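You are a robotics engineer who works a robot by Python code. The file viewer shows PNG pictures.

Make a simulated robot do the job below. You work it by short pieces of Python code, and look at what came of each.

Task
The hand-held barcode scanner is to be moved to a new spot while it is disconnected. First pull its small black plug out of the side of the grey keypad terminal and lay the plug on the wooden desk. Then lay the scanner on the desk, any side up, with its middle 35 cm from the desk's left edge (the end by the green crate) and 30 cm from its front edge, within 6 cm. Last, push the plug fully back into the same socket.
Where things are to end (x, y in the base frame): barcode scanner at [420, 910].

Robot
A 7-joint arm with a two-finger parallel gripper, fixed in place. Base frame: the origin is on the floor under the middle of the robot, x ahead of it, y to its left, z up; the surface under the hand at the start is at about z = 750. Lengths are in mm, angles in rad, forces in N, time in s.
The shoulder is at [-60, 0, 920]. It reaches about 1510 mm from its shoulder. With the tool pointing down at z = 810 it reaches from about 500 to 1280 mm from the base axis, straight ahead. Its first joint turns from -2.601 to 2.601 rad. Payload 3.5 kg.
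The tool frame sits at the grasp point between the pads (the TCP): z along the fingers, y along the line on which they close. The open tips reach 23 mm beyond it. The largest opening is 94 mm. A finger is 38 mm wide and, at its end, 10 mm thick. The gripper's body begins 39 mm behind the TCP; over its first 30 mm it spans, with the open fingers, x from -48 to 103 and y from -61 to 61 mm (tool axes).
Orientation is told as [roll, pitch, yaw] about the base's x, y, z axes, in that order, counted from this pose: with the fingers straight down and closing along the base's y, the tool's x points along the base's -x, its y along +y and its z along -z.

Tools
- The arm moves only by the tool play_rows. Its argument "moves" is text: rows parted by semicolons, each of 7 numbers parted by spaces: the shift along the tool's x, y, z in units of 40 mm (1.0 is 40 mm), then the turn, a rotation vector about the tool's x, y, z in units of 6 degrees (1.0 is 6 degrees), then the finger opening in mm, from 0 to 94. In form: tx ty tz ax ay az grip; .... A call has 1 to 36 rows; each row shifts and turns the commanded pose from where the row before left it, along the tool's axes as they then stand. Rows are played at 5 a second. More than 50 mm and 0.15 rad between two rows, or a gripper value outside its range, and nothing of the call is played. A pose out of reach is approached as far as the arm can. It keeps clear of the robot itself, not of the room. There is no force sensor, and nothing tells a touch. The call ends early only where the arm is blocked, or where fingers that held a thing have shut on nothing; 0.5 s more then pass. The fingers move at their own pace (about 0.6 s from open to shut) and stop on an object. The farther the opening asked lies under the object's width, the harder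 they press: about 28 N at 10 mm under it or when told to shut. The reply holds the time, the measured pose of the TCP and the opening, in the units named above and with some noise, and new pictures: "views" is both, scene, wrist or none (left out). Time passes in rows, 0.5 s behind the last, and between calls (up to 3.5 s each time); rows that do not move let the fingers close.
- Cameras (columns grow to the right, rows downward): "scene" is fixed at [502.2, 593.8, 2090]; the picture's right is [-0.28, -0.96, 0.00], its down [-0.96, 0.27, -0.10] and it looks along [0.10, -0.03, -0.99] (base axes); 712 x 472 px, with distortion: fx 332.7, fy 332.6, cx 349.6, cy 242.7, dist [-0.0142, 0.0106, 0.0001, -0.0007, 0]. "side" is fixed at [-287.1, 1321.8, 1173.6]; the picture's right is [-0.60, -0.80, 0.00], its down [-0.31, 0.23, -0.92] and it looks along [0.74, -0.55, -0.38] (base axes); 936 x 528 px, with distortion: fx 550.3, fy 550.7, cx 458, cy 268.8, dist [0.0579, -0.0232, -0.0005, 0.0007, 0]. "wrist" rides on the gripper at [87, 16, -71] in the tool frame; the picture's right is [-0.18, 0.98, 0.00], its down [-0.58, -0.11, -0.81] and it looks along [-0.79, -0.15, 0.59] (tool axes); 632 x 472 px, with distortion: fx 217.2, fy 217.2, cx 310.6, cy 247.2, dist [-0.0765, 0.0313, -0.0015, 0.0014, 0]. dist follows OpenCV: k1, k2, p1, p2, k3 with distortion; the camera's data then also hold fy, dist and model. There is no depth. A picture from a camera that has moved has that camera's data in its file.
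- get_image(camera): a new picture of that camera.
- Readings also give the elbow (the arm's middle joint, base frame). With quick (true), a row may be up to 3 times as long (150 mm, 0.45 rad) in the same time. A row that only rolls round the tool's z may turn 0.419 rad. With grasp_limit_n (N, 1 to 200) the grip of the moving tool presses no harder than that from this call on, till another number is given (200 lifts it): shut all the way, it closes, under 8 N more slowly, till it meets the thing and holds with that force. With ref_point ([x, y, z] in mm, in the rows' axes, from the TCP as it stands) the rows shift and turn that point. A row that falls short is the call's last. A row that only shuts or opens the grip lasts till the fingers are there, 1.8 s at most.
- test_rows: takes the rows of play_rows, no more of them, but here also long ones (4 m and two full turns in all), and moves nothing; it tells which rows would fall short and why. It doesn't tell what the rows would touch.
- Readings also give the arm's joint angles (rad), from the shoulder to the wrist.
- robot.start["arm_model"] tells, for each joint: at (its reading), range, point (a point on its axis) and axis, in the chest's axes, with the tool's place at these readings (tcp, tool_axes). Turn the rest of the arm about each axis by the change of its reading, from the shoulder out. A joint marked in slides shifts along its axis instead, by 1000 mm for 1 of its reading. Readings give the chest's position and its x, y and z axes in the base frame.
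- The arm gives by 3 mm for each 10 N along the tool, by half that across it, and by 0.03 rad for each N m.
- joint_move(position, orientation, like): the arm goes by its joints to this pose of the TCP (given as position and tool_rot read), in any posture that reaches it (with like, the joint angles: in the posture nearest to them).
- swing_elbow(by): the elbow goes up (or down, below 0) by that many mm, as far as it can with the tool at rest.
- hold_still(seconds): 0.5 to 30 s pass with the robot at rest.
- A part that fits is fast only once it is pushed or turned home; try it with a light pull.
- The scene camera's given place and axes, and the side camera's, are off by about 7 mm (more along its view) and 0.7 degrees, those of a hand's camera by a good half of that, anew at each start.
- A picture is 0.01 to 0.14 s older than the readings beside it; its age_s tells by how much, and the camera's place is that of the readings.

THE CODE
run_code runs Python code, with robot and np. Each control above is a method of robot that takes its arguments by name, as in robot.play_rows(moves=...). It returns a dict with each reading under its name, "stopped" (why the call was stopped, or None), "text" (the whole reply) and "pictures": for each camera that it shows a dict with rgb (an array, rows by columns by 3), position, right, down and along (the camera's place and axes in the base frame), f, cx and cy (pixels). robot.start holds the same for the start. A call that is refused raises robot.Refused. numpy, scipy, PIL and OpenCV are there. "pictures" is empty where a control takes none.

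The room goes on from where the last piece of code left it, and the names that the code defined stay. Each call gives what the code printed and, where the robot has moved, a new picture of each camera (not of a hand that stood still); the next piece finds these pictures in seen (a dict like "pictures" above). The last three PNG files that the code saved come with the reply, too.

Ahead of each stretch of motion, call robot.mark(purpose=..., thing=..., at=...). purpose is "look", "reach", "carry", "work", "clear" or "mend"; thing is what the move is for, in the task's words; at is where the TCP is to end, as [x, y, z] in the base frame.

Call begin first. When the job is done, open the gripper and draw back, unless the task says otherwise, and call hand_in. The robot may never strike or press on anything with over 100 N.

Request:
begin()

```text
The code runs in /workdir/runs/start0.
t: 0.0
position: [610.8, 508.0, 1058.2]
tool_rot: [0.001, 0.001, -0.001]
finger_gap: 94.0
joint angles: [-0.648, 1.925, 0.173, 0.183, 0.0, -1.925, 0.646]
elbow: [534.7, 450.7, 1195.8]
chest position: [-61.1, 0.7, 919.3]
chest axes: [[1.0, 0.0004, 0.0003], [-0.0004, 1.0, -0.001], [-0.0003, 0.001, 1.0]]
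at 0 s; pictures: scene, wrist, side
```

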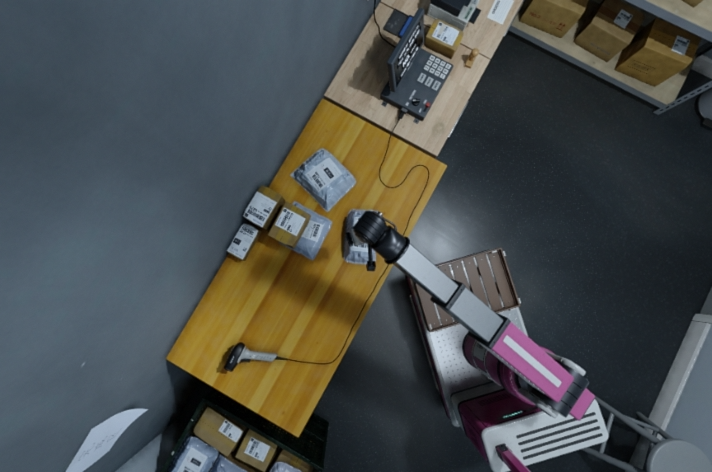

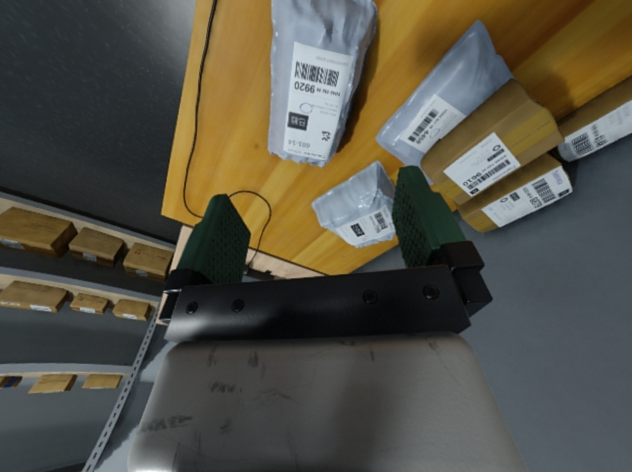

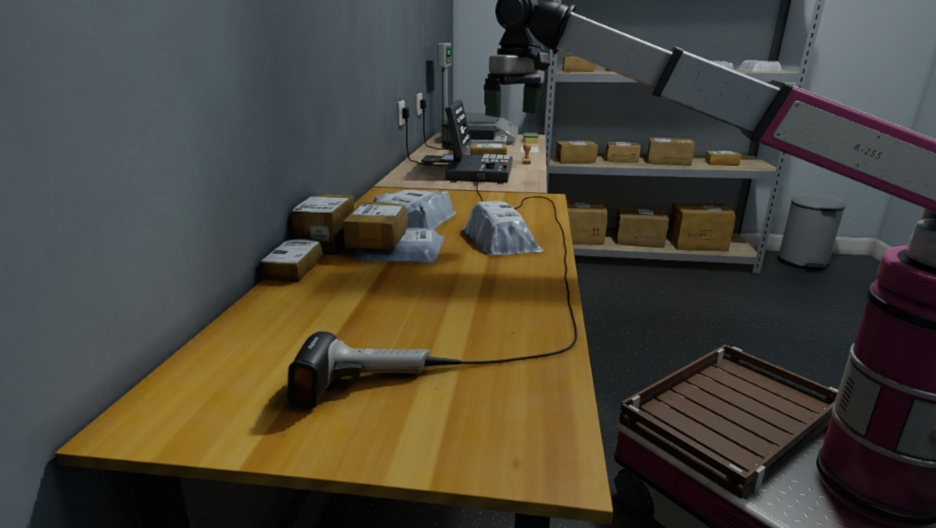

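```python
import numpy as np, cv2, json
from PIL import Image
s=robot.start
for k,v in s.items():
    if k!='pictures': print(k,':',v)
for n,p in s['pictures'].items():
    print(n,{k:v for k,v in p.items() if k!='rgb'})
def crop(p,x0,y0,x1,y1,sc,name):
    im=p['rgb'] if isinstance(p,dict) else p
    c=im[y0:y1,x0:x1]
    c=cv2.resize(c,None,fx=sc,fy=sc,interpolation=cv2.INTER_CUBIC)
    Image.fromarray(c).save(name)
P=s['pictures']
crop(P['scene'],330,0,520,200,5,'a.png')
crop(P['side'],400,90,600,230,6,'b.png')
crop(P['scene'],150,270,400,472,4,'c.png')
```

```text
stopped : None
text : t: 0.0
position: [610.8, 508.0, 1058.2]
tool_rot: [0.001, 0.001, -0.001]
finger_gap: 94.0
joint angles: [-0.648, 1.925, 0.173, 0.183, 0.0, -1.925, 0.646]
elbow: [534.7, 450.7, 1195.8]
chest position: [-61.1, 0.7, 919.3]
chest axes: [[1.0, 0.0004, 0.0003], [-0.0004, 1.0, -0.001], [-0.0003, 0.001, 1.0]]
t : 0.0
position : [610.8, 508.0, 1058.2]
tool_rot : [0.001, 0.001, -0.001]
finger_gap : 94.0
joint angles : [-0.648, 1.925, 0.173, 0.183, 0.0, -1.925, 0.646]
elbow : [534.7, 450.7, 1195.8]
chest position : [-61.1, 0.7, 919.3]
chest axes : [[1.0, 0.0004, 0.0003], [-0.0004, 1.0, -0.001], [-0.0003, 0.001, 1.0]]
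arm_model : {'at': [-0.64682, 1.9258, 0.17209, 0.18343, 0.0, -1.92597, 0.6463], 'range': [[-2.56563, 2.56563], [0.66323, 2.40855], [0.0, 0.40143], [0.0, 0.40143], [-2.86234, 2.86234], [-2.00713, 2.00713], [-3.00197, 3.00197]], 'point': [[0.2, -0.8, -129.1], [0.3, -1.0, 0.9], [443.3, 333.3, 207.0], [595.5, 448.2, 277.7], [595.5, 448.2, 277.7], [670.4, 504.6, 312.5], [670.3, 504.7, 247.5]], 'axis': [[-0.0003, 0.001, -1.0], [0.6026, -0.798, -0.001], [0.7484, 0.5647, 0.348], [0.7484, 0.5647, 0.348], [0.7484, 0.5647, 0.348], [0.6026, -0.7981, -0.001], [-0.0003, 0.001, -1.0]], 'slides': [False, False, True, True, False, False, False], 'tcp': [670.3, 504.8, 140.5], 'tool_axes': [[-1.0, -0.0004, 0.0003], [-0.0004, 1.0, 0.001], [-0.0003, 0.001, -1.0]]}
scene {'position': array([ 502.2,  593.8, 2090. ]), 'right': array([-0.2751, -0.9614,  0.    ]), 'down': array([-0.9565,  0.2737, -0.1008]), 'along': array([ 0.097 , -0.0277, -0.9949]), 'f': 332.7, 'cx': 349.6, 'cy': 242.7, 'fy': 332.6, 'dist': array([-0.0142,  0.0106,  0.0001, -0.0007,  0.    ]), 'model': 'radial', 'age_s': 0.045}
wrist {'position': array([ 523.9,  524. , 1130.1]), 'right': array([ 0.1842,  0.9829, -0.0017]), 'down': array([ 0.5827, -0.1077,  0.8056]), 'along': array([ 0.7916, -0.1493, -0.5925]), 'f': 217.2, 'cx': 310.6, 'cy': 247.2, 'fy': 217.2, 'dist': array([-0.0765,  0.0313, -0.0015,  0.0014,  0.    ]), 'model': 'radial', 'age_s': 0.047}
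side {'position': array([-287.1, 1321.8, 1173.6]), 'right': array([-0.5966, -0.8026,  0.    ]), 'down': array([-0.3065,  0.2278, -0.9242]), 'along': array([ 0.7417, -0.5513, -0.3819]), 'f': 550.3, 'cx': 458.0, 'cy': 268.8, 'fy': 550.7, 'dist': array([ 0.0579, -0.0232, -0.0005,  0.0007,  0.    ]), 'model': 'radial', 'age_s': 0.036}
at 0 s; pictures: a.png, b.png, c.png
```

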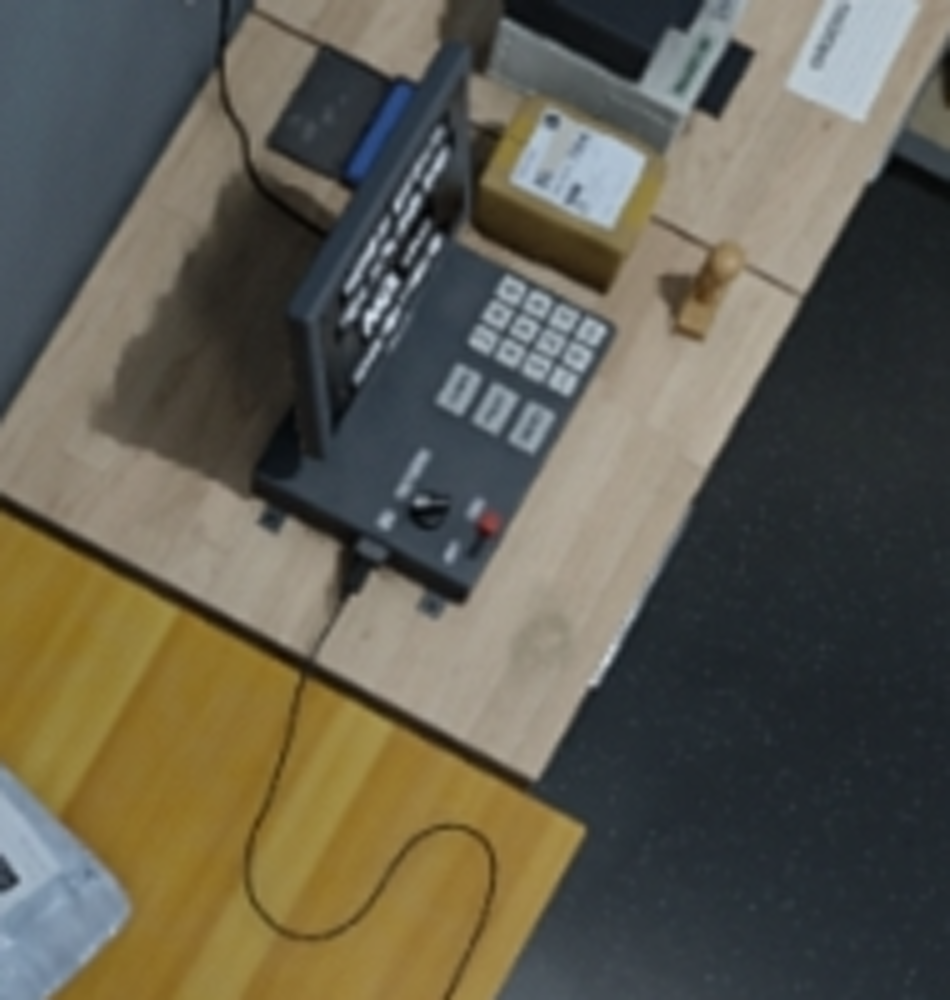

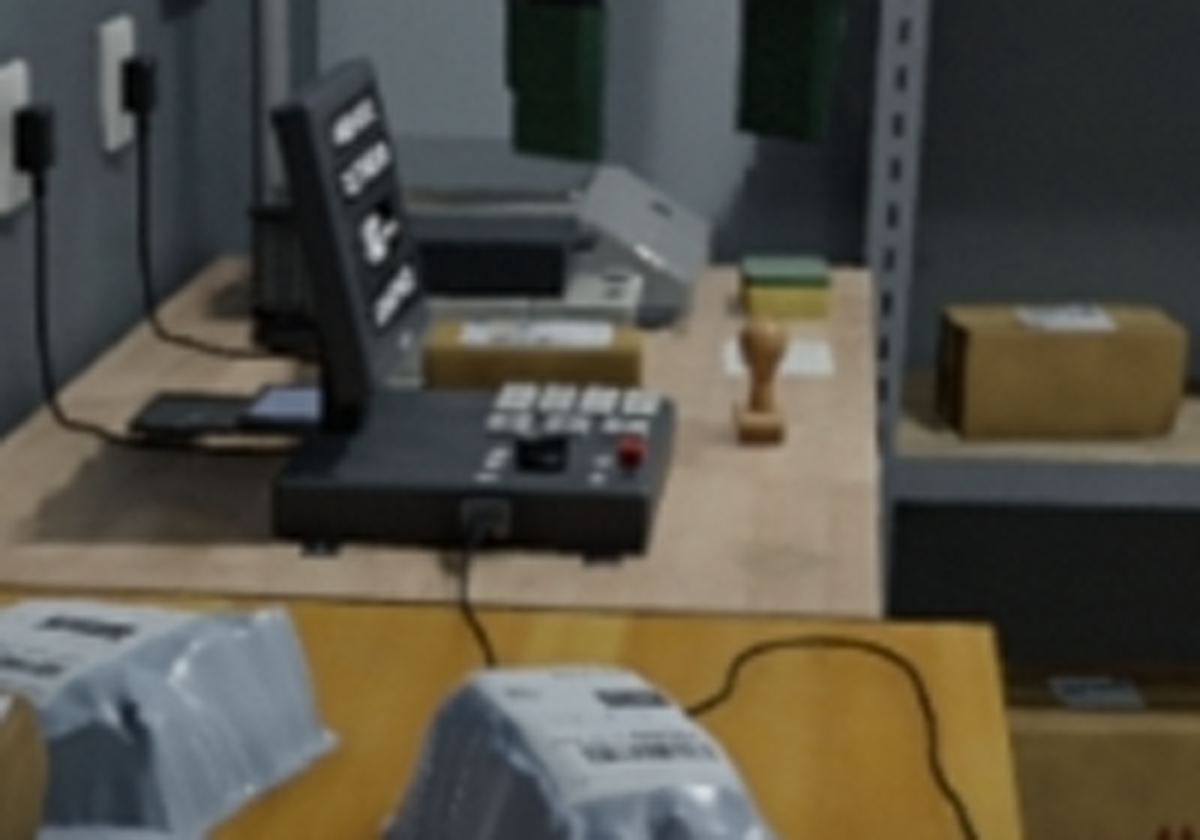

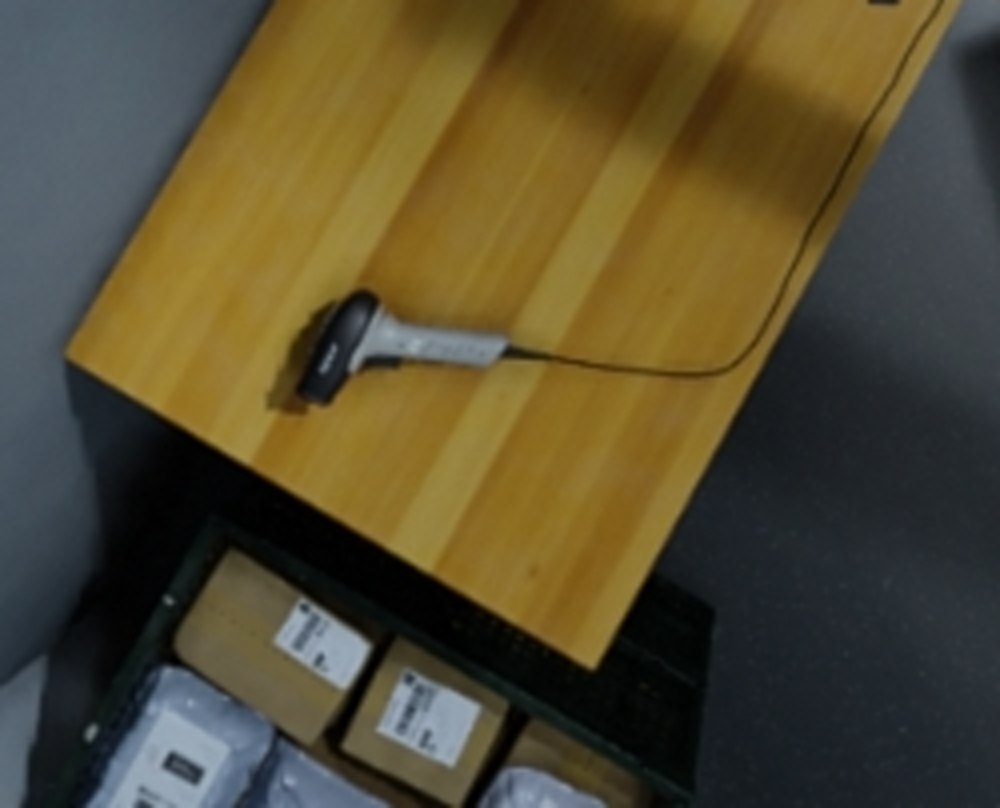

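```python
from scipy.spatial.transform import Rotation as Rot
def K(p): return np.array([[p['f'],0,p['cx']],[0,p['fy'],p['cy']],[0,0,1.]])
def Rc(p): return np.array([p['right'],p['down'],p['along']],float)
def ray(p,u,v):
    x=cv2.undistortPointsIter(np.array([[[u,v]]],float),K(p),np.array(p['dist'],float),None,None,(3,100,1e-9))[0,0]
    d=Rc(p).T@np.array([x[0],x[1],1]); return np.array(p['position'],float),d/np.linalg.norm(d)
def onz(p,u,v,z):
    o,d=ray(p,u,v); return o+d*(z-o[2])/d[2]
def proj(p,X):
    X=np.atleast_2d(np.array(X,float)); c=(X-p['position'])@Rc(p).T
    return cv2.projectPoints(c,np.zeros(3),np.zeros(3),K(p),np.array(p['dist'],float))[0][:,0]
def tri(*obs):
    A=np.zeros((3,3));b=np.zeros(3);L=[]
    for p,u,v in obs:
        o,d=ray(p,u,v);M=np.eye(3)-np.outer(d,d);A+=M;b+=M@o;L.append((M,o))
    X=np.linalg.solve(A,b); return X,[round(float(np.linalg.norm(M@(X-o))),1) for M,o in L]
np.set_printoptions(precision=3,suppress=True)
S,D,W=P['scene'],P['side'],P['wrist']
print('desk corners')
for a,b in [((166.5,358.5),(56,453)),((298.5,436.5),(612.5,513)),((446.5,165.5),(565.5,194))]:
    print(tri((S,*a),(D,*b)), onz(S,*a,750), onz(D,*b,750))
print(onz(S,324,97.5,750), onz(W,161,213,750))
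print('socket',tri((S,330+372/5,552/5),(D,400+485/6,90+515/6)))
print('red',tri((S,330+489/5,524/5),(D,400+630/6,90+450/6)))
print('term corner front',tri((S,330+470/5,583/5),(D,400+648/6,90+495/6)))
print('term corner back',tri((S,330+255/5,470/5),(D,400+275/6,90+483/6)))
print('scanner tail',tri((S,150+505/4,270+351/4),(D,427,361)))
print('target', proj(S,[420,910,750]), proj(D,[420,910,750]))
crop(D,260,310,480,440,5,'a.png')
crop(S,210,325,300,385,12,'b.png')
crop(S,380,90,430,140,18,'c.png')
```

```text
desk corners
(array([ 390.629, 1380.893,  738.327]), [1.6, 1.6]) [ 391.29  1372.291  750.   ] [ 373.981 1380.75   750.   ]
(array([-39.442, 951.166, 737.893]), [3.6, 3.6]) [-31.719 950.148 750.   ] [-48.71  958.818 750.   ]
(array([835.099,  78.018, 741.291]), [1.2, 1.2]) [832.139  80.525 750.   ] [813.067 104.124 750.   ]
[1258.688  490.273  750.   ] [821.795  85.353 750.   ]
socket (array([1107.46 ,  185.85 ,  762.124]), [4.5, 4.5])
red (array([1092.385,   94.47 ,  788.959]), [4.8, 4.8])
term corner front (array([1052.957,  117.822,  773.931]), [2.8, 2.8])
term corner back (array([1197.954,  262.684,  773.712]), [4.7, 4.7])
scanner tail (array([277.351, 956.306, 755.133]), [0.5, 0.5])
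target [[278.531 318.488]] [[402.921 317.652]]
at 0 s; pictures: a.png, b.png, c.png
```

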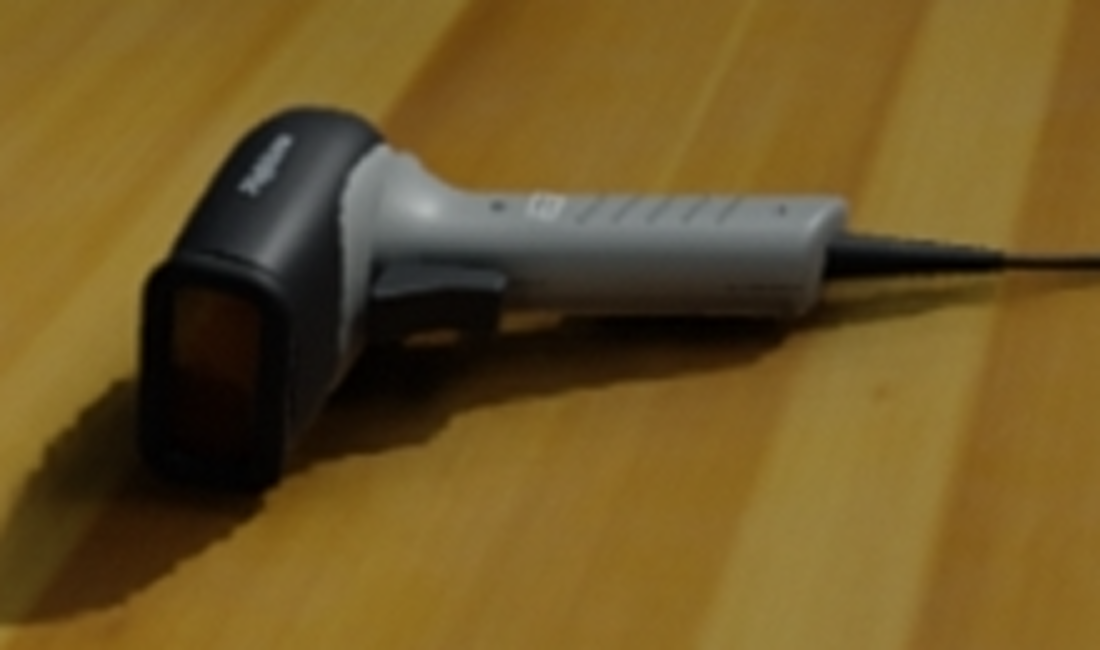

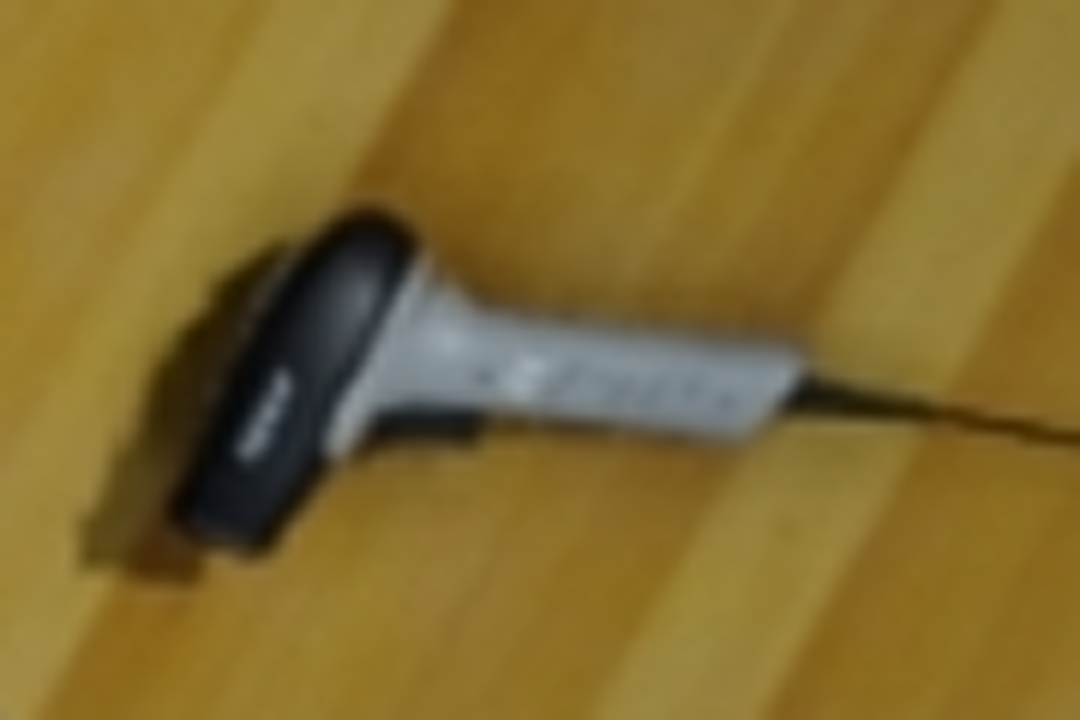

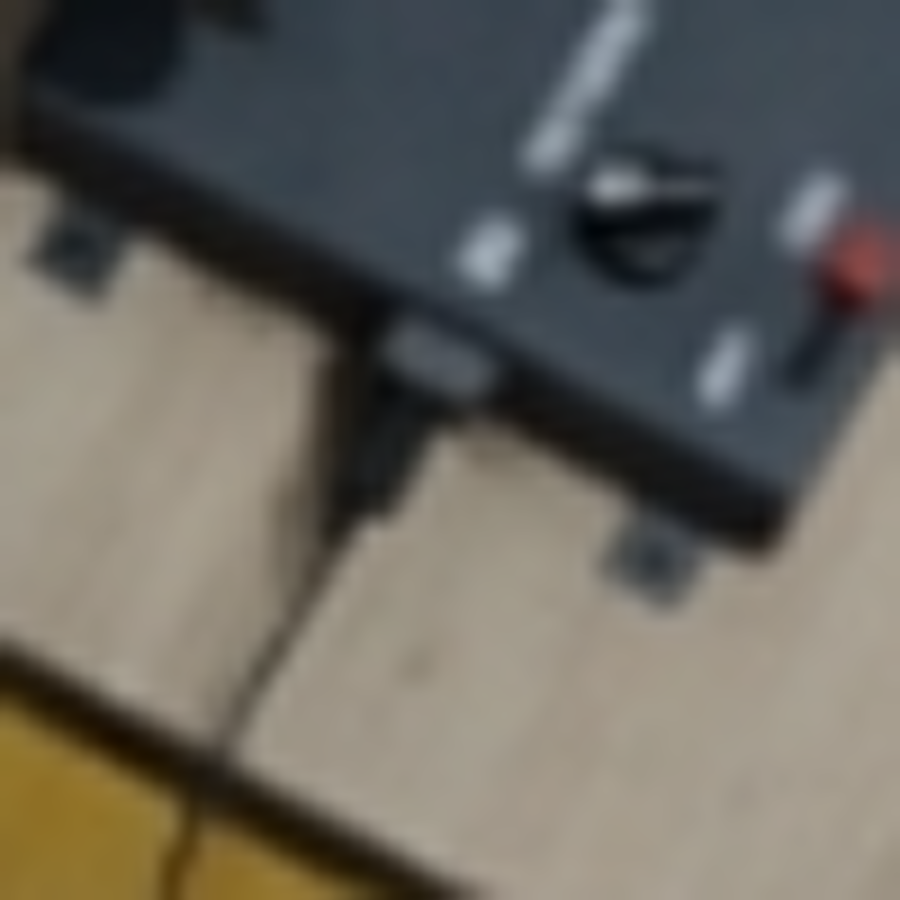

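```python
def avg(cam,n=8):
    L=[robot.get_image(camera=cam) for i in range(n)]
    ps=[l['pictures'][cam] for l in L]
    p=dict(ps[-1]); p['rgb']=np.clip(np.mean([q['rgb'].astype(float) for q in ps],0)+.5,0,255).astype(np.uint8)
    p['rgbf']=np.mean([q['rgb'].astype(float) for q in ps],0)
    for k in ['position','right','down','along']: p[k]=np.mean([q[k] for q in ps],0)
    if 'position' in L[0]:
        p['tcp']=np.mean([l['position'] for l in L],0); p['rot']=np.mean([l['tool_rot'] for l in L],0)
    return p
r=robot.get_image(camera='wrist'); print(r['text'], r.keys())
S0=avg('scene');D0=avg('side');W0=avg('wrist')
print(robot.get_image(camera='wrist')['text'])
O=np.array([-39.,951,0]);U=np.array([1,-1,0])/2**.5;V=np.array([1,1,0])/2**.5;Z=np.array([0,0,1.])
def dk(X): X=np.array(X,float)-O; return np.array([X@U,X@V,X[2]])
def bs(u,v,z): return O+u*U+v*V+z*Z
def rect(p,u0,u1,v0,v1,z,sc,name=None,step=100,gam=1):
    us=np.arange(u0,u1,1/sc);vs=np.arange(v1,v0,-1/sc)
    uu,vv=np.meshgrid(us,vs);X=O+uu[...,None]*U+vv[...,None]*V+z*Z
    q=proj(p,X.reshape(-1,3)).reshape(*uu.shape,2).astype(np.float32)
    src=(255*(p.get('rgbf',p['rgb'])/255.)**gam).astype(np.uint8)
    im=cv2.remap(src,q[...,0],q[...,1],cv2.INTER_CUBIC)
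    for u in np.arange(np.ceil(u0/step)*step,u1,step):
        cv2.putText(im,str(int(u)),(int((u-u0)*sc),12),0,.4,(255,0,255))
        for v in np.arange(np.ceil(v0/step)*step,v1,step):
            cv2.drawMarker(im,(int((u-u0)*sc),int((v1-v)*sc)),(255,0,255),0,5)
    for v in np.arange(np.ceil(v0/step)*step,v1,step): cv2.putText(im,str(int(v)),(0,int((v1-v)*sc)),0,.4,(255,0,255))
    if name: Image.fromarray(im).save(name)
    return im
rect(S0,-50,1700,-100,700,740,.9,'a.png')
crop(D0,460,0,600,130,8,'b.png')
crop((255*(W0['rgbf']/255)**.6).astype(np.uint8),140,140,520,350,4,'c.png')
for n,a,b in [('screen top near',(330+298/5,318/5),(400+287/6,90+105/6)),('screen bottom near',(330+315/5,457/5),(400+348/6,90+400/6)),('socket',(330+372/5,552/5),(400+485/6,90+515/6)),('knob',(330+430/5,508/5),(400+542/6,90+448/6))]:
    X,e=tri((S,*a),(D,*b));print(n,dk(X),e)
print(dk(s['position']))
```

```text
taken dict_keys(['stopped', 'text', 'taken', 'pictures'])
taken
screen top near [1366.912  378.953  974.096] [6.4, 6.4]
screen bottom near [1369.547  345.153  818.963] [7.7, 7.7]
socket [1351.713  269.627  762.124] [4.5, 4.5]
knob [1392.907  242.771  791.241] [4.5, 4.5]
[ 772.726  146.23  1058.2  ]
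at 0 s; pictures: a.png, b.png, c.png
```

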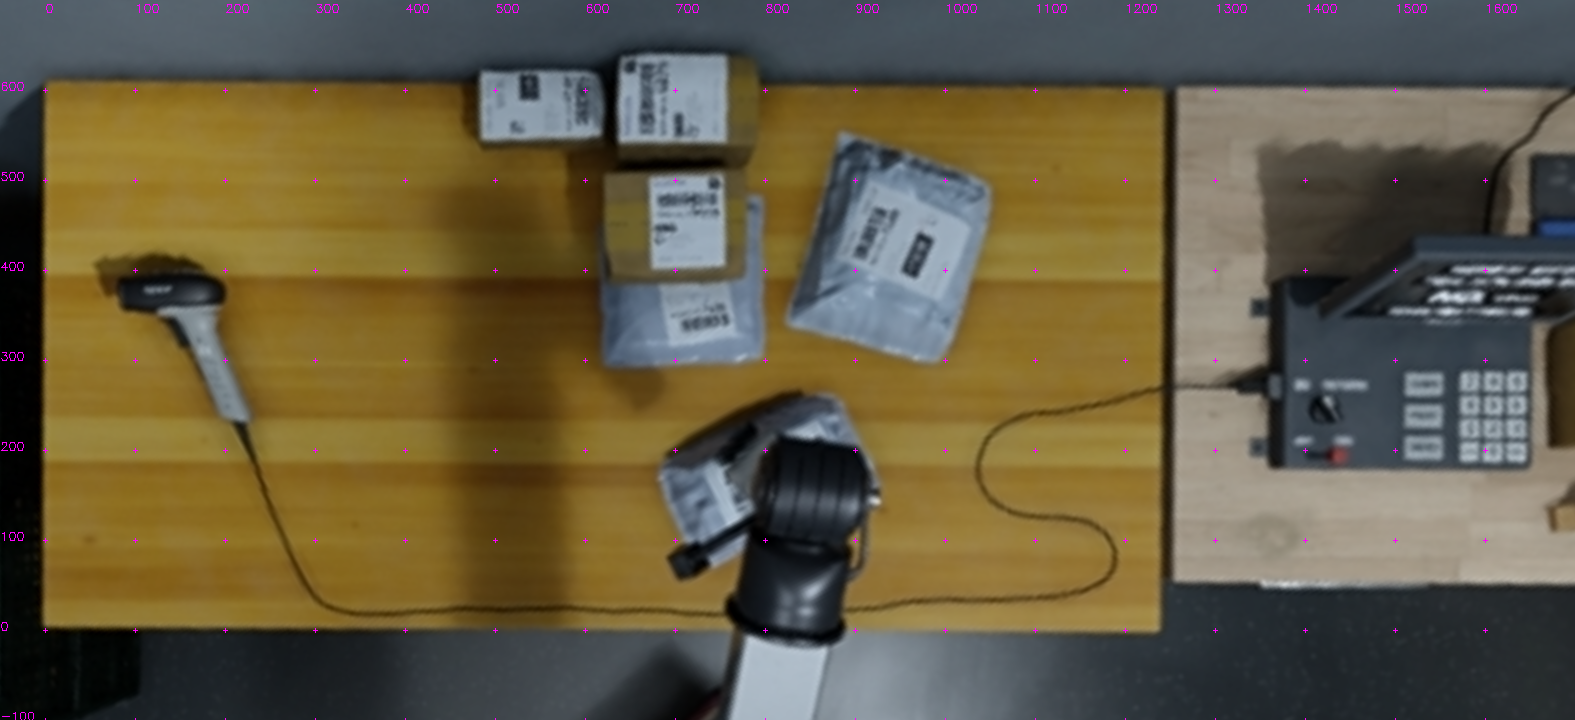

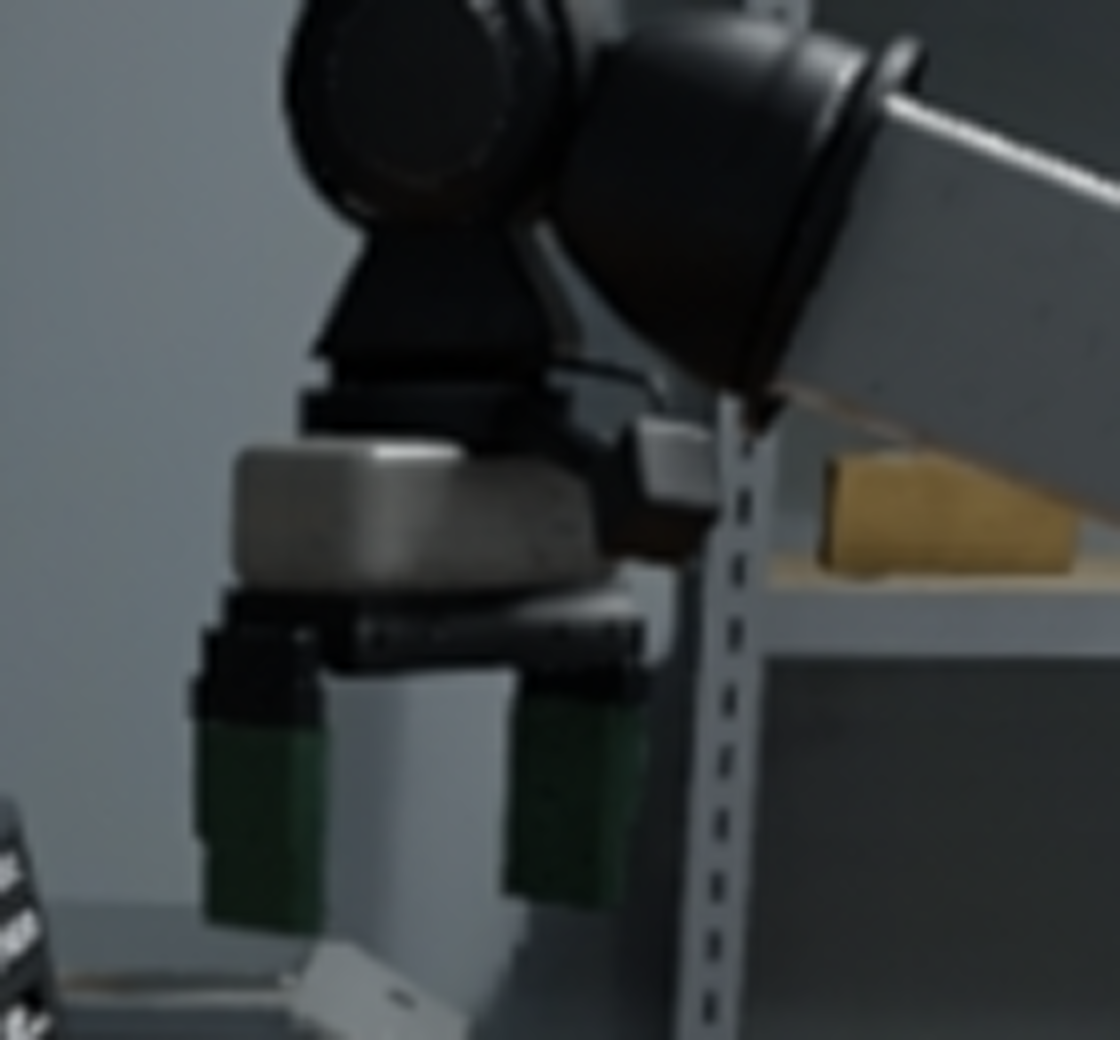

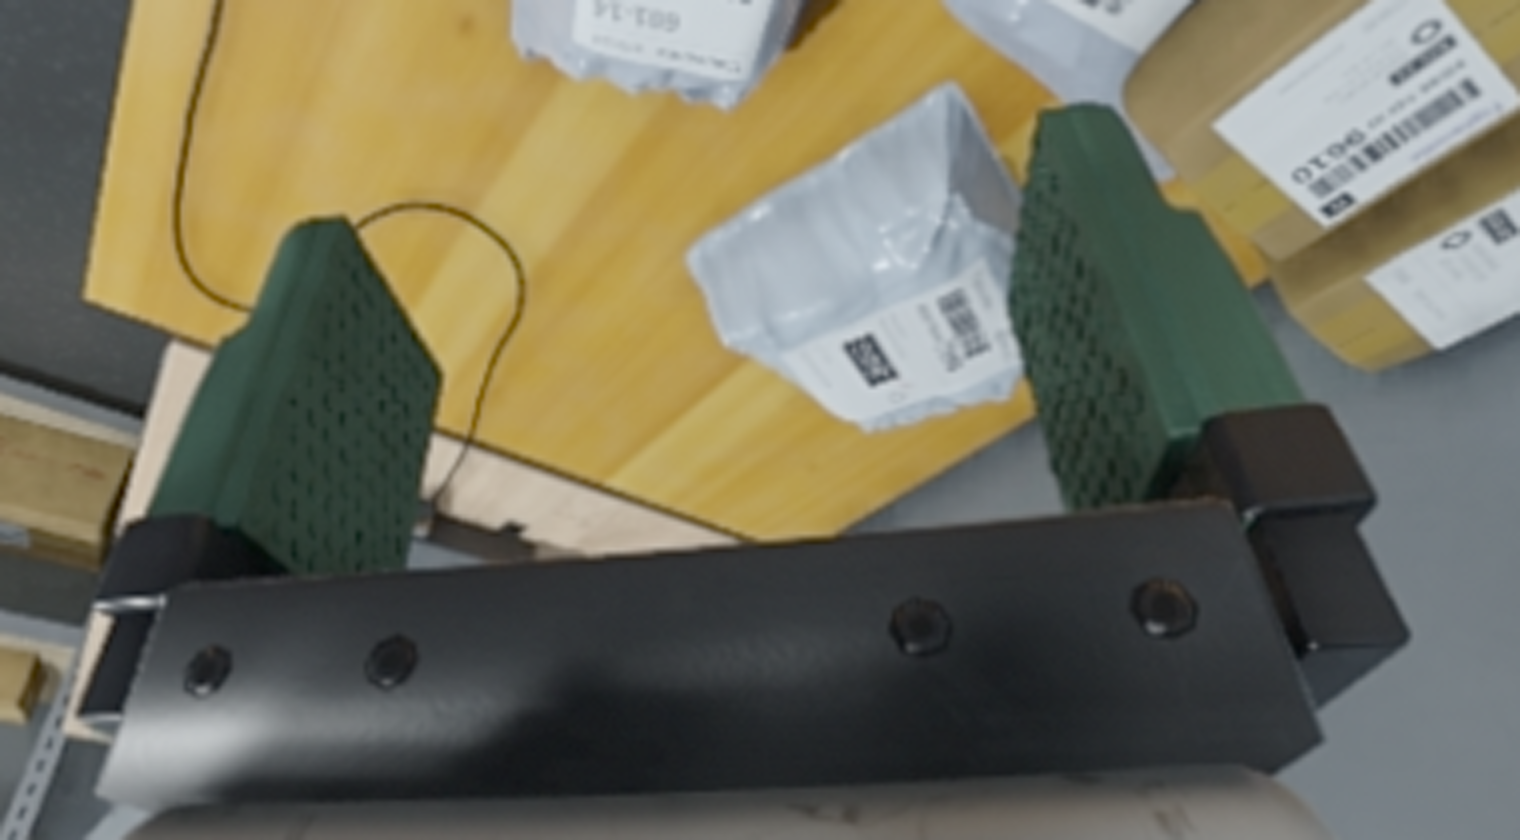

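```python
R0=np.diag([-1.,1,-1])
def Rof(rpy): return Rot.from_euler('xyz',rpy).as_matrix()@R0
def rpyof(R): return Rot.from_matrix(R@R0.T).as_euler('xyz')
def Ryaw(deg,pitch=0): return Rof([0,np.radians(pitch),np.radians(deg)])
cur={'p':np.array(s['position'],float),'R':Rof(s['tool_rot']),'g':94.}
def plan(wps,vmax=40,wmax=0.12,st=None,ease=True):
    # wps: list of (pos,R,grip); smooth path with rounded corners
    st=st or cur
    Ps=[st['p']]+[np.array(w[0],float) for w in wps];Rs=[st['R']]+[w[1] for w in wps];Gs=[st['g']]+[w[2] for w in wps]
    T=[0]
    for i in range(len(wps)):
        vm=wps[i][3] if len(wps[i])>3 else vmax
        T.append(T[-1]+max(np.linalg.norm(Ps[i+1]-Ps[i])/vm,Rot.from_matrix(Rs[i].T@Rs[i+1]).magnitude()/wmax,1e-3))
    from scipy.spatial.transform import Slerp
    sl=Slerp(T,Rot.from_matrix(np.array(Rs)))
    n=int(np.ceil(T[-1]));ts=np.linspace(0,T[-1],n+1)
    if ease and n>=2:
        pad=np.r_[0,0,ts,T[-1],T[-1]]
        PP=np.array([[np.interp(t,T,np.array(Ps)[:,k]) for k in range(3)] for t in pad])
        PP=(PP[:-2]+2*PP[1:-1]+PP[2:])/4; ts=np.clip((pad[:-2]+2*pad[1:-1]+pad[2:])/4,0,T[-1])
    else: PP=np.array([[np.interp(t,T,np.array(Ps)[:,k]) for k in range(3)] for t in ts])
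    RR=sl(ts).as_matrix();GG=np.interp(ts,T,Gs)
    rows=[]
    for i in range(1,len(ts)):
        d=RR[i-1].T@(PP[i]-PP[i-1])/40;a=Rot.from_matrix(RR[i-1].T@RR[i]).as_rotvec()/np.radians(6)
        rows.append(' '.join('%.5f'%x for x in [*d,*a])+' %.1f'%GG[i])
    return rows,{'p':Ps[-1],'R':Rs[-1],'g':Gs[-1]}
log=[]
def show(r):
    print('t',r['t'],'stopped',r['stopped'],'pos',r['position'],'dk',dk(r['position']),'rot',r['tool_rot'],'gap',r['finger_gap'],'| cmd dk',dk(cur['p']),rpyof(cur['R']),'q',r['joint angles'])
def go(wps,vmax=40,wmax=.12,extra=[],ease=True,**kw):
    rows,e=plan(wps,vmax,wmax,ease=ease);rows+=extra
    assert len(rows)<=36,len(rows)
    r=robot.play_rows(moves='; '.join(rows),**kw);cur.update(e)
    if extra: cur['g']=float(extra[-1].split()[-1])
    log.append(r);show(r);return r
def grip(g,n=1,**kw):
    r=robot.play_rows(moves='; '.join(['0 0 0 0 0 0 %.1f'%g]*n),**kw);cur['g']=g;log.append(r);show(r);return r
def test(wps,**k):
    rows,e=plan(wps,**k);print(len(rows),robot.test_rows(moves='; '.join(rows))['text'])
pts=np.array([[19,-47,23],[-19,-47,23],[19,47,23],[-19,47,23],[19,57,23],[19,-57,23]])
print(proj(W0,cur['p']+pts@cur['R'].T))
print(np.array([[348,218],[442,378],[1040,112],[1008,295],[1108,104],[292,224]])/4+140-.375)
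print('cam in tool',cur['R'].T@(W0['position']-cur['p']),Rc(W0)@cur['R'])
test([(bs(1150,250,960),Ryaw(-45),60),(bs(1260,268,850),Ryaw(-45),50),(bs(1325,268,775),Ryaw(-45),50)])
```

```text
[[222.565 193.126]
 [249.617 235.548]
 [398.093 165.816]
 [390.293 218.488]
 [418.975 162.889]
 [206.719 195.861]]
[[226.625 194.125]
 [250.125 234.125]
 [399.625 167.625]
 [391.625 213.375]
 [416.625 165.625]
 [212.625 195.625]]
cam in tool [ 86.988  15.985 -71.797] [[-0.183  0.983  0.002]
 [-0.582 -0.106 -0.806]
 [-0.792 -0.149  0.592]]
19 every row is in reach
at 0 s; pictures: scene, wrist, side
```

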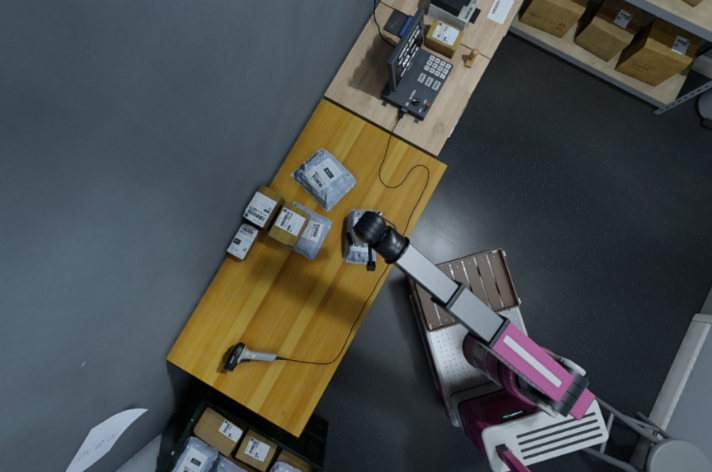

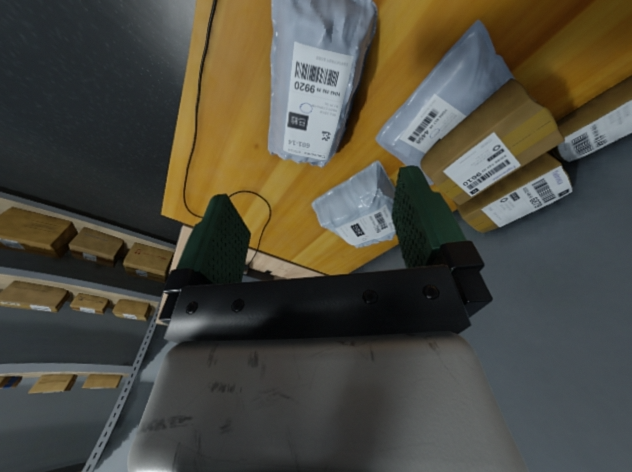

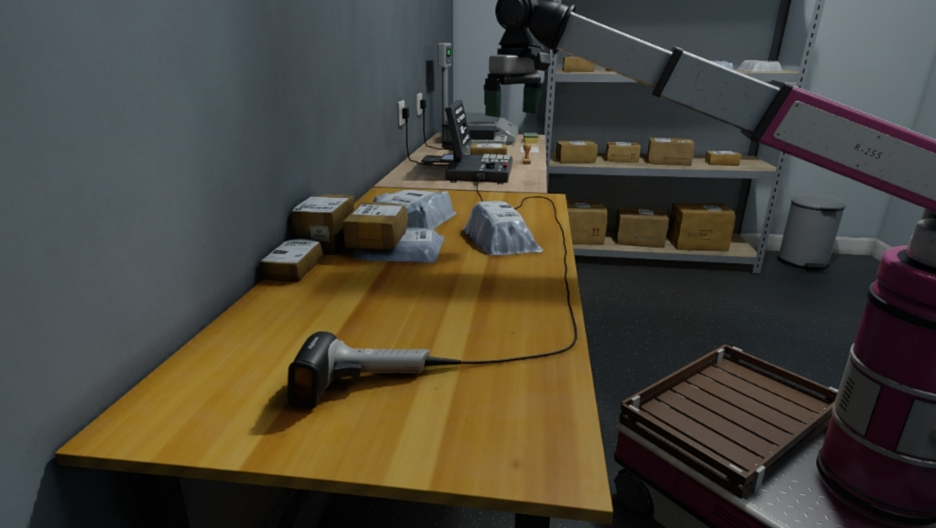

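```python
robot.mark(purpose='reach',thing='small black plug',at=[float(x) for x in bs(1325,269,778)])
r=go([(bs(1150,250,950),Ryaw(-45),55),(bs(1270,268,865),Ryaw(-45),46)],vmax=42)
W1=avg('wrist');S1=avg('scene',4);D1=avg('side',4)
def G(p,g=.6): return (255*(p['rgbf']/255)**g).astype(np.uint8)
crop(G(W1),190,120,420,290,6,'a.png')
```

```text
t 4.5 stopped None pos [1046.5, 239.1, 866.0] dk [1270.954  264.175  866.   ] rot [-0.003, -0.006, -0.788] gap 45.0 | cmd dk [1270.  268.  865.] [ 0.     0.    -0.785] q [-0.213, 1.676, 0.295, 0.304, -0.003, -1.674, 1.0]
at 5 s; pictures: scene, wrist, side, a.png
```

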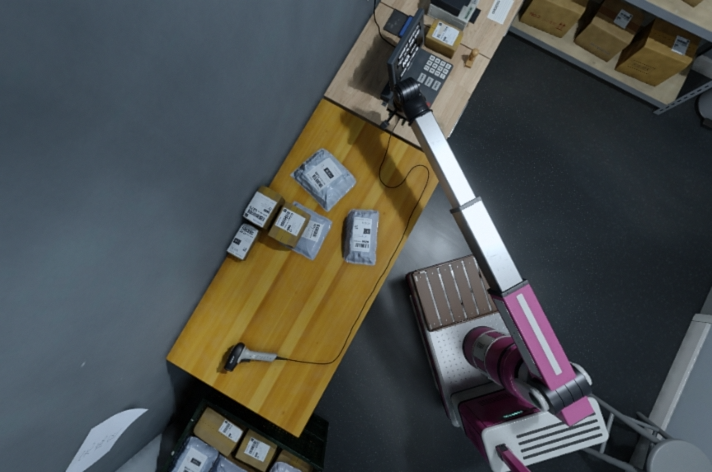

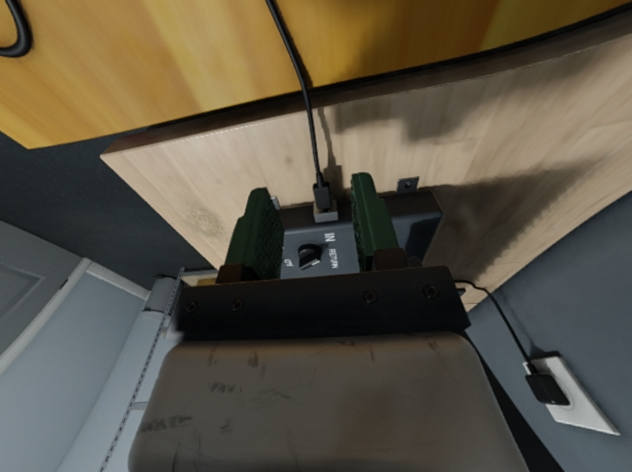

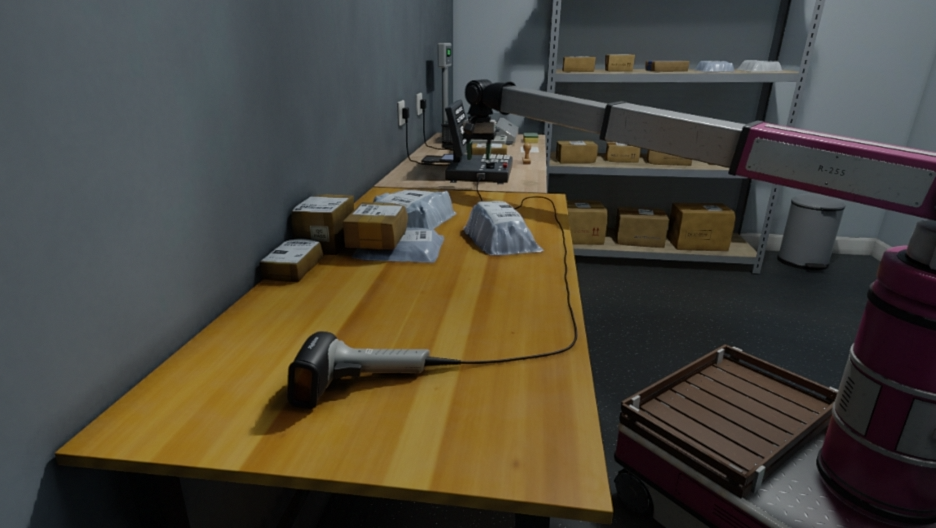

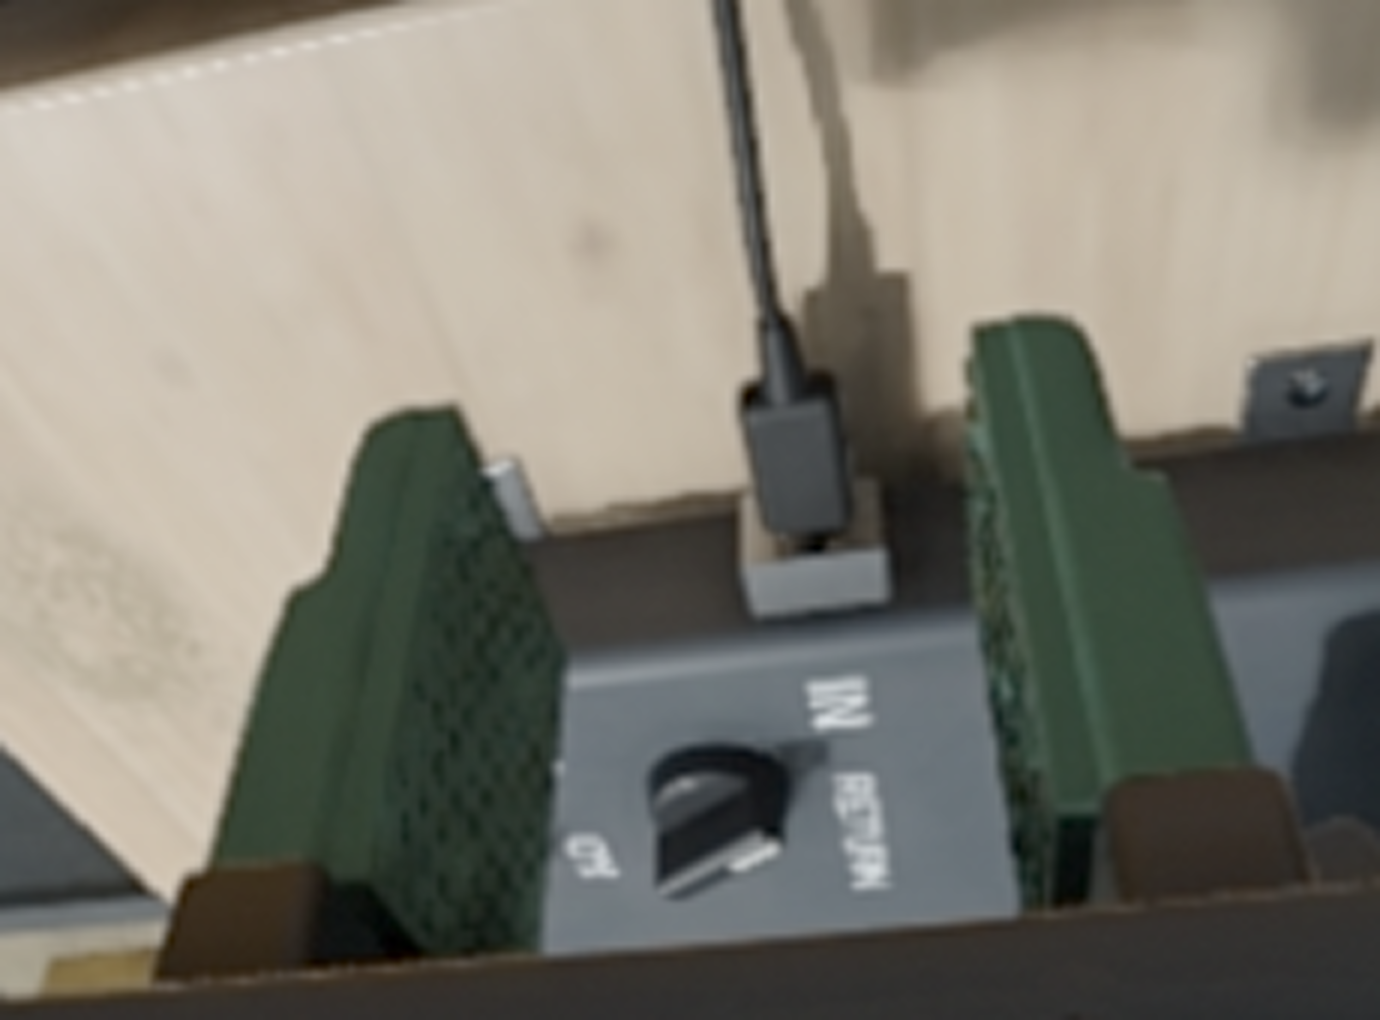

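```python
L=[robot.get_image(camera='wrist')['pictures']['wrist'] for i in range(5)]
for l in L: print(l['position'],l['along'],l['age_s'])
crop(G(W1,.55),295,160,355,235,14,'a.png')
def c6(x,y,x0=190,y0=120,sc=6): return (x0+(x+.5)/sc-.5,y0+(y+.5)/sc-.5)
def cS(x,y): return c6(x,y,380,90,18)
for n,a,b in [('tab back',c6(1305,388),cS(78,250)),('IN',c6(838,702),cS(490,255)),('sock top',c6(818,583),cS(440,358)),('knot',c6(590,240),cS(415,665)),('counter corner',(100,155),(330+538/5-.4,778/5-.4)),('desk corner',(26,149),(446.2,165.2))]:
    X,e=tri((W1,*a),(S0,*b));print(n,dk(X),e)
X,e=tri((W1,26,149),(W0,160.7,214));print(dk(X),e)
rect(W1,1200,1420,150,420,745,4,'b.png',step=20,gam=.6)
```

```text
[997.9 312.5 937. ] [ 0.456 -0.669 -0.587] 0.043
[997.9 312.5 937. ] [ 0.456 -0.669 -0.587] 0.043
[997.9 312.5 937. ] [ 0.456 -0.669 -0.587] 0.043
[997.9 312.5 937. ] [ 0.456 -0.669 -0.587] 0.043
[997.9 312.5 937. ] [ 0.456 -0.669 -0.587] 0.043
tab back [1344.298  356.136  750.09 ] [1.1, 1.1]
IN [1366.607  267.44   791.332] [0.2, 0.2]
sock top [1343.472  266.878  783.761] [0.5, 0.5]
knot [1290.929  239.628  754.659] [1.1, 1.1]
counter corner [1256.247   54.191  742.234] [0.6, 0.6]
desk corner [1236.638    1.459  747.355] [3.1, 3.1]
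[1240.395   -7.251  741.075] [1.8, 1.8]
at 5 s; pictures: a.png, b.png
```

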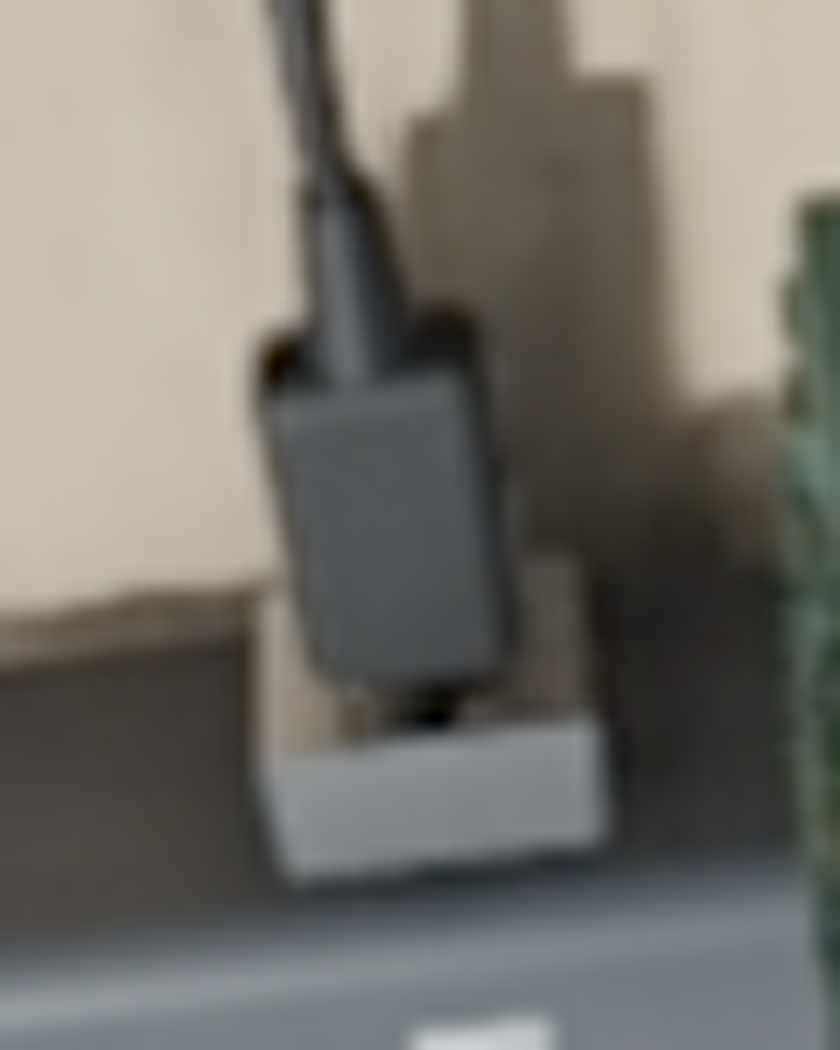

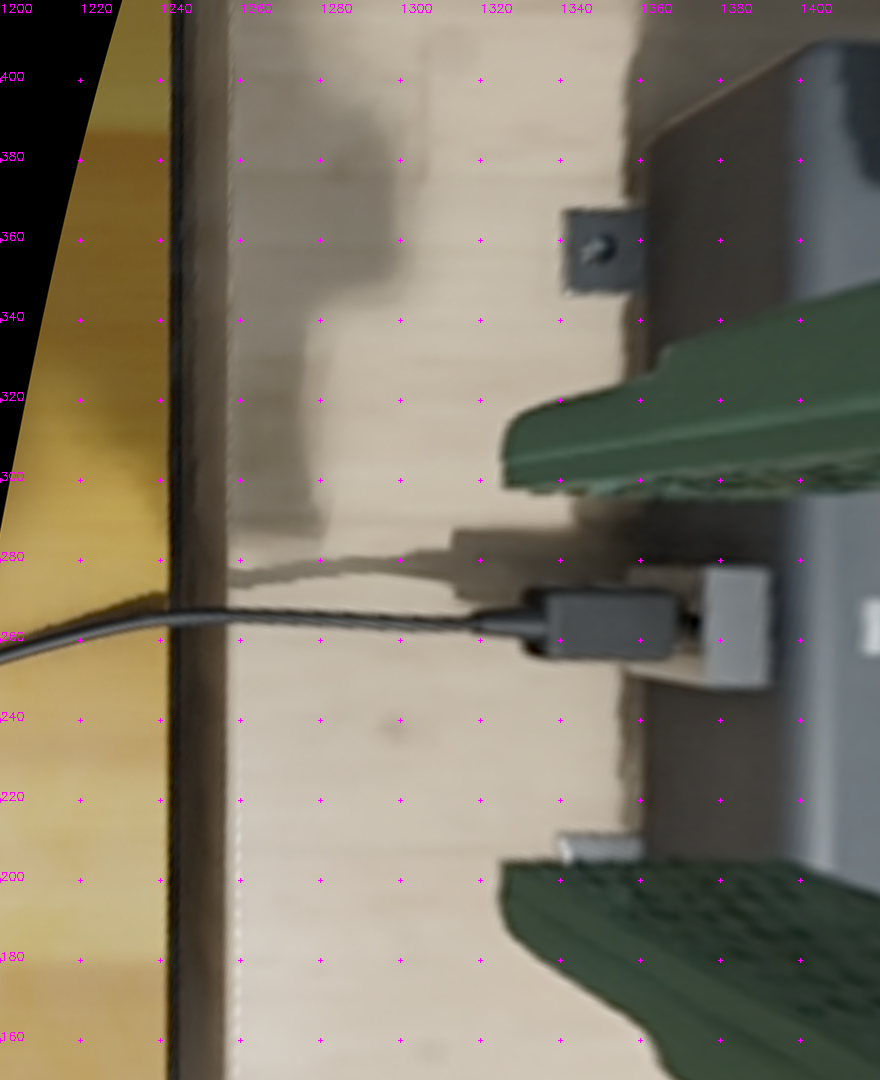

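```python
r=go([(bs(1280,270,806),Ryaw(-45),40)],vmax=25)
W2=avg('wrist')
print(dk(W2['position']),dk(W1['position']))
crop(G(W2),190,120,420,290,6,'a.png')
rect(W2,1200,1420,150,420,745,4,'b.png',step=20,gam=.6)
```

```text
t 6.0 stopped None pos [1056.5, 236.4, 807.9] dk [1279.934  269.337  807.9  ] rot [-0.003, -0.006, -0.788] gap 40.8 | cmd dk [1280.  270.  806.] [ 0.     0.    -0.785] q [-0.208, 1.625, 0.297, 0.307, -0.005, -1.623, 0.995]
[1194.798  287.863  879.3  ] [1184.687  281.711  937.   ]
at 6 s; pictures: scene, wrist, side, a.png, b.png
```

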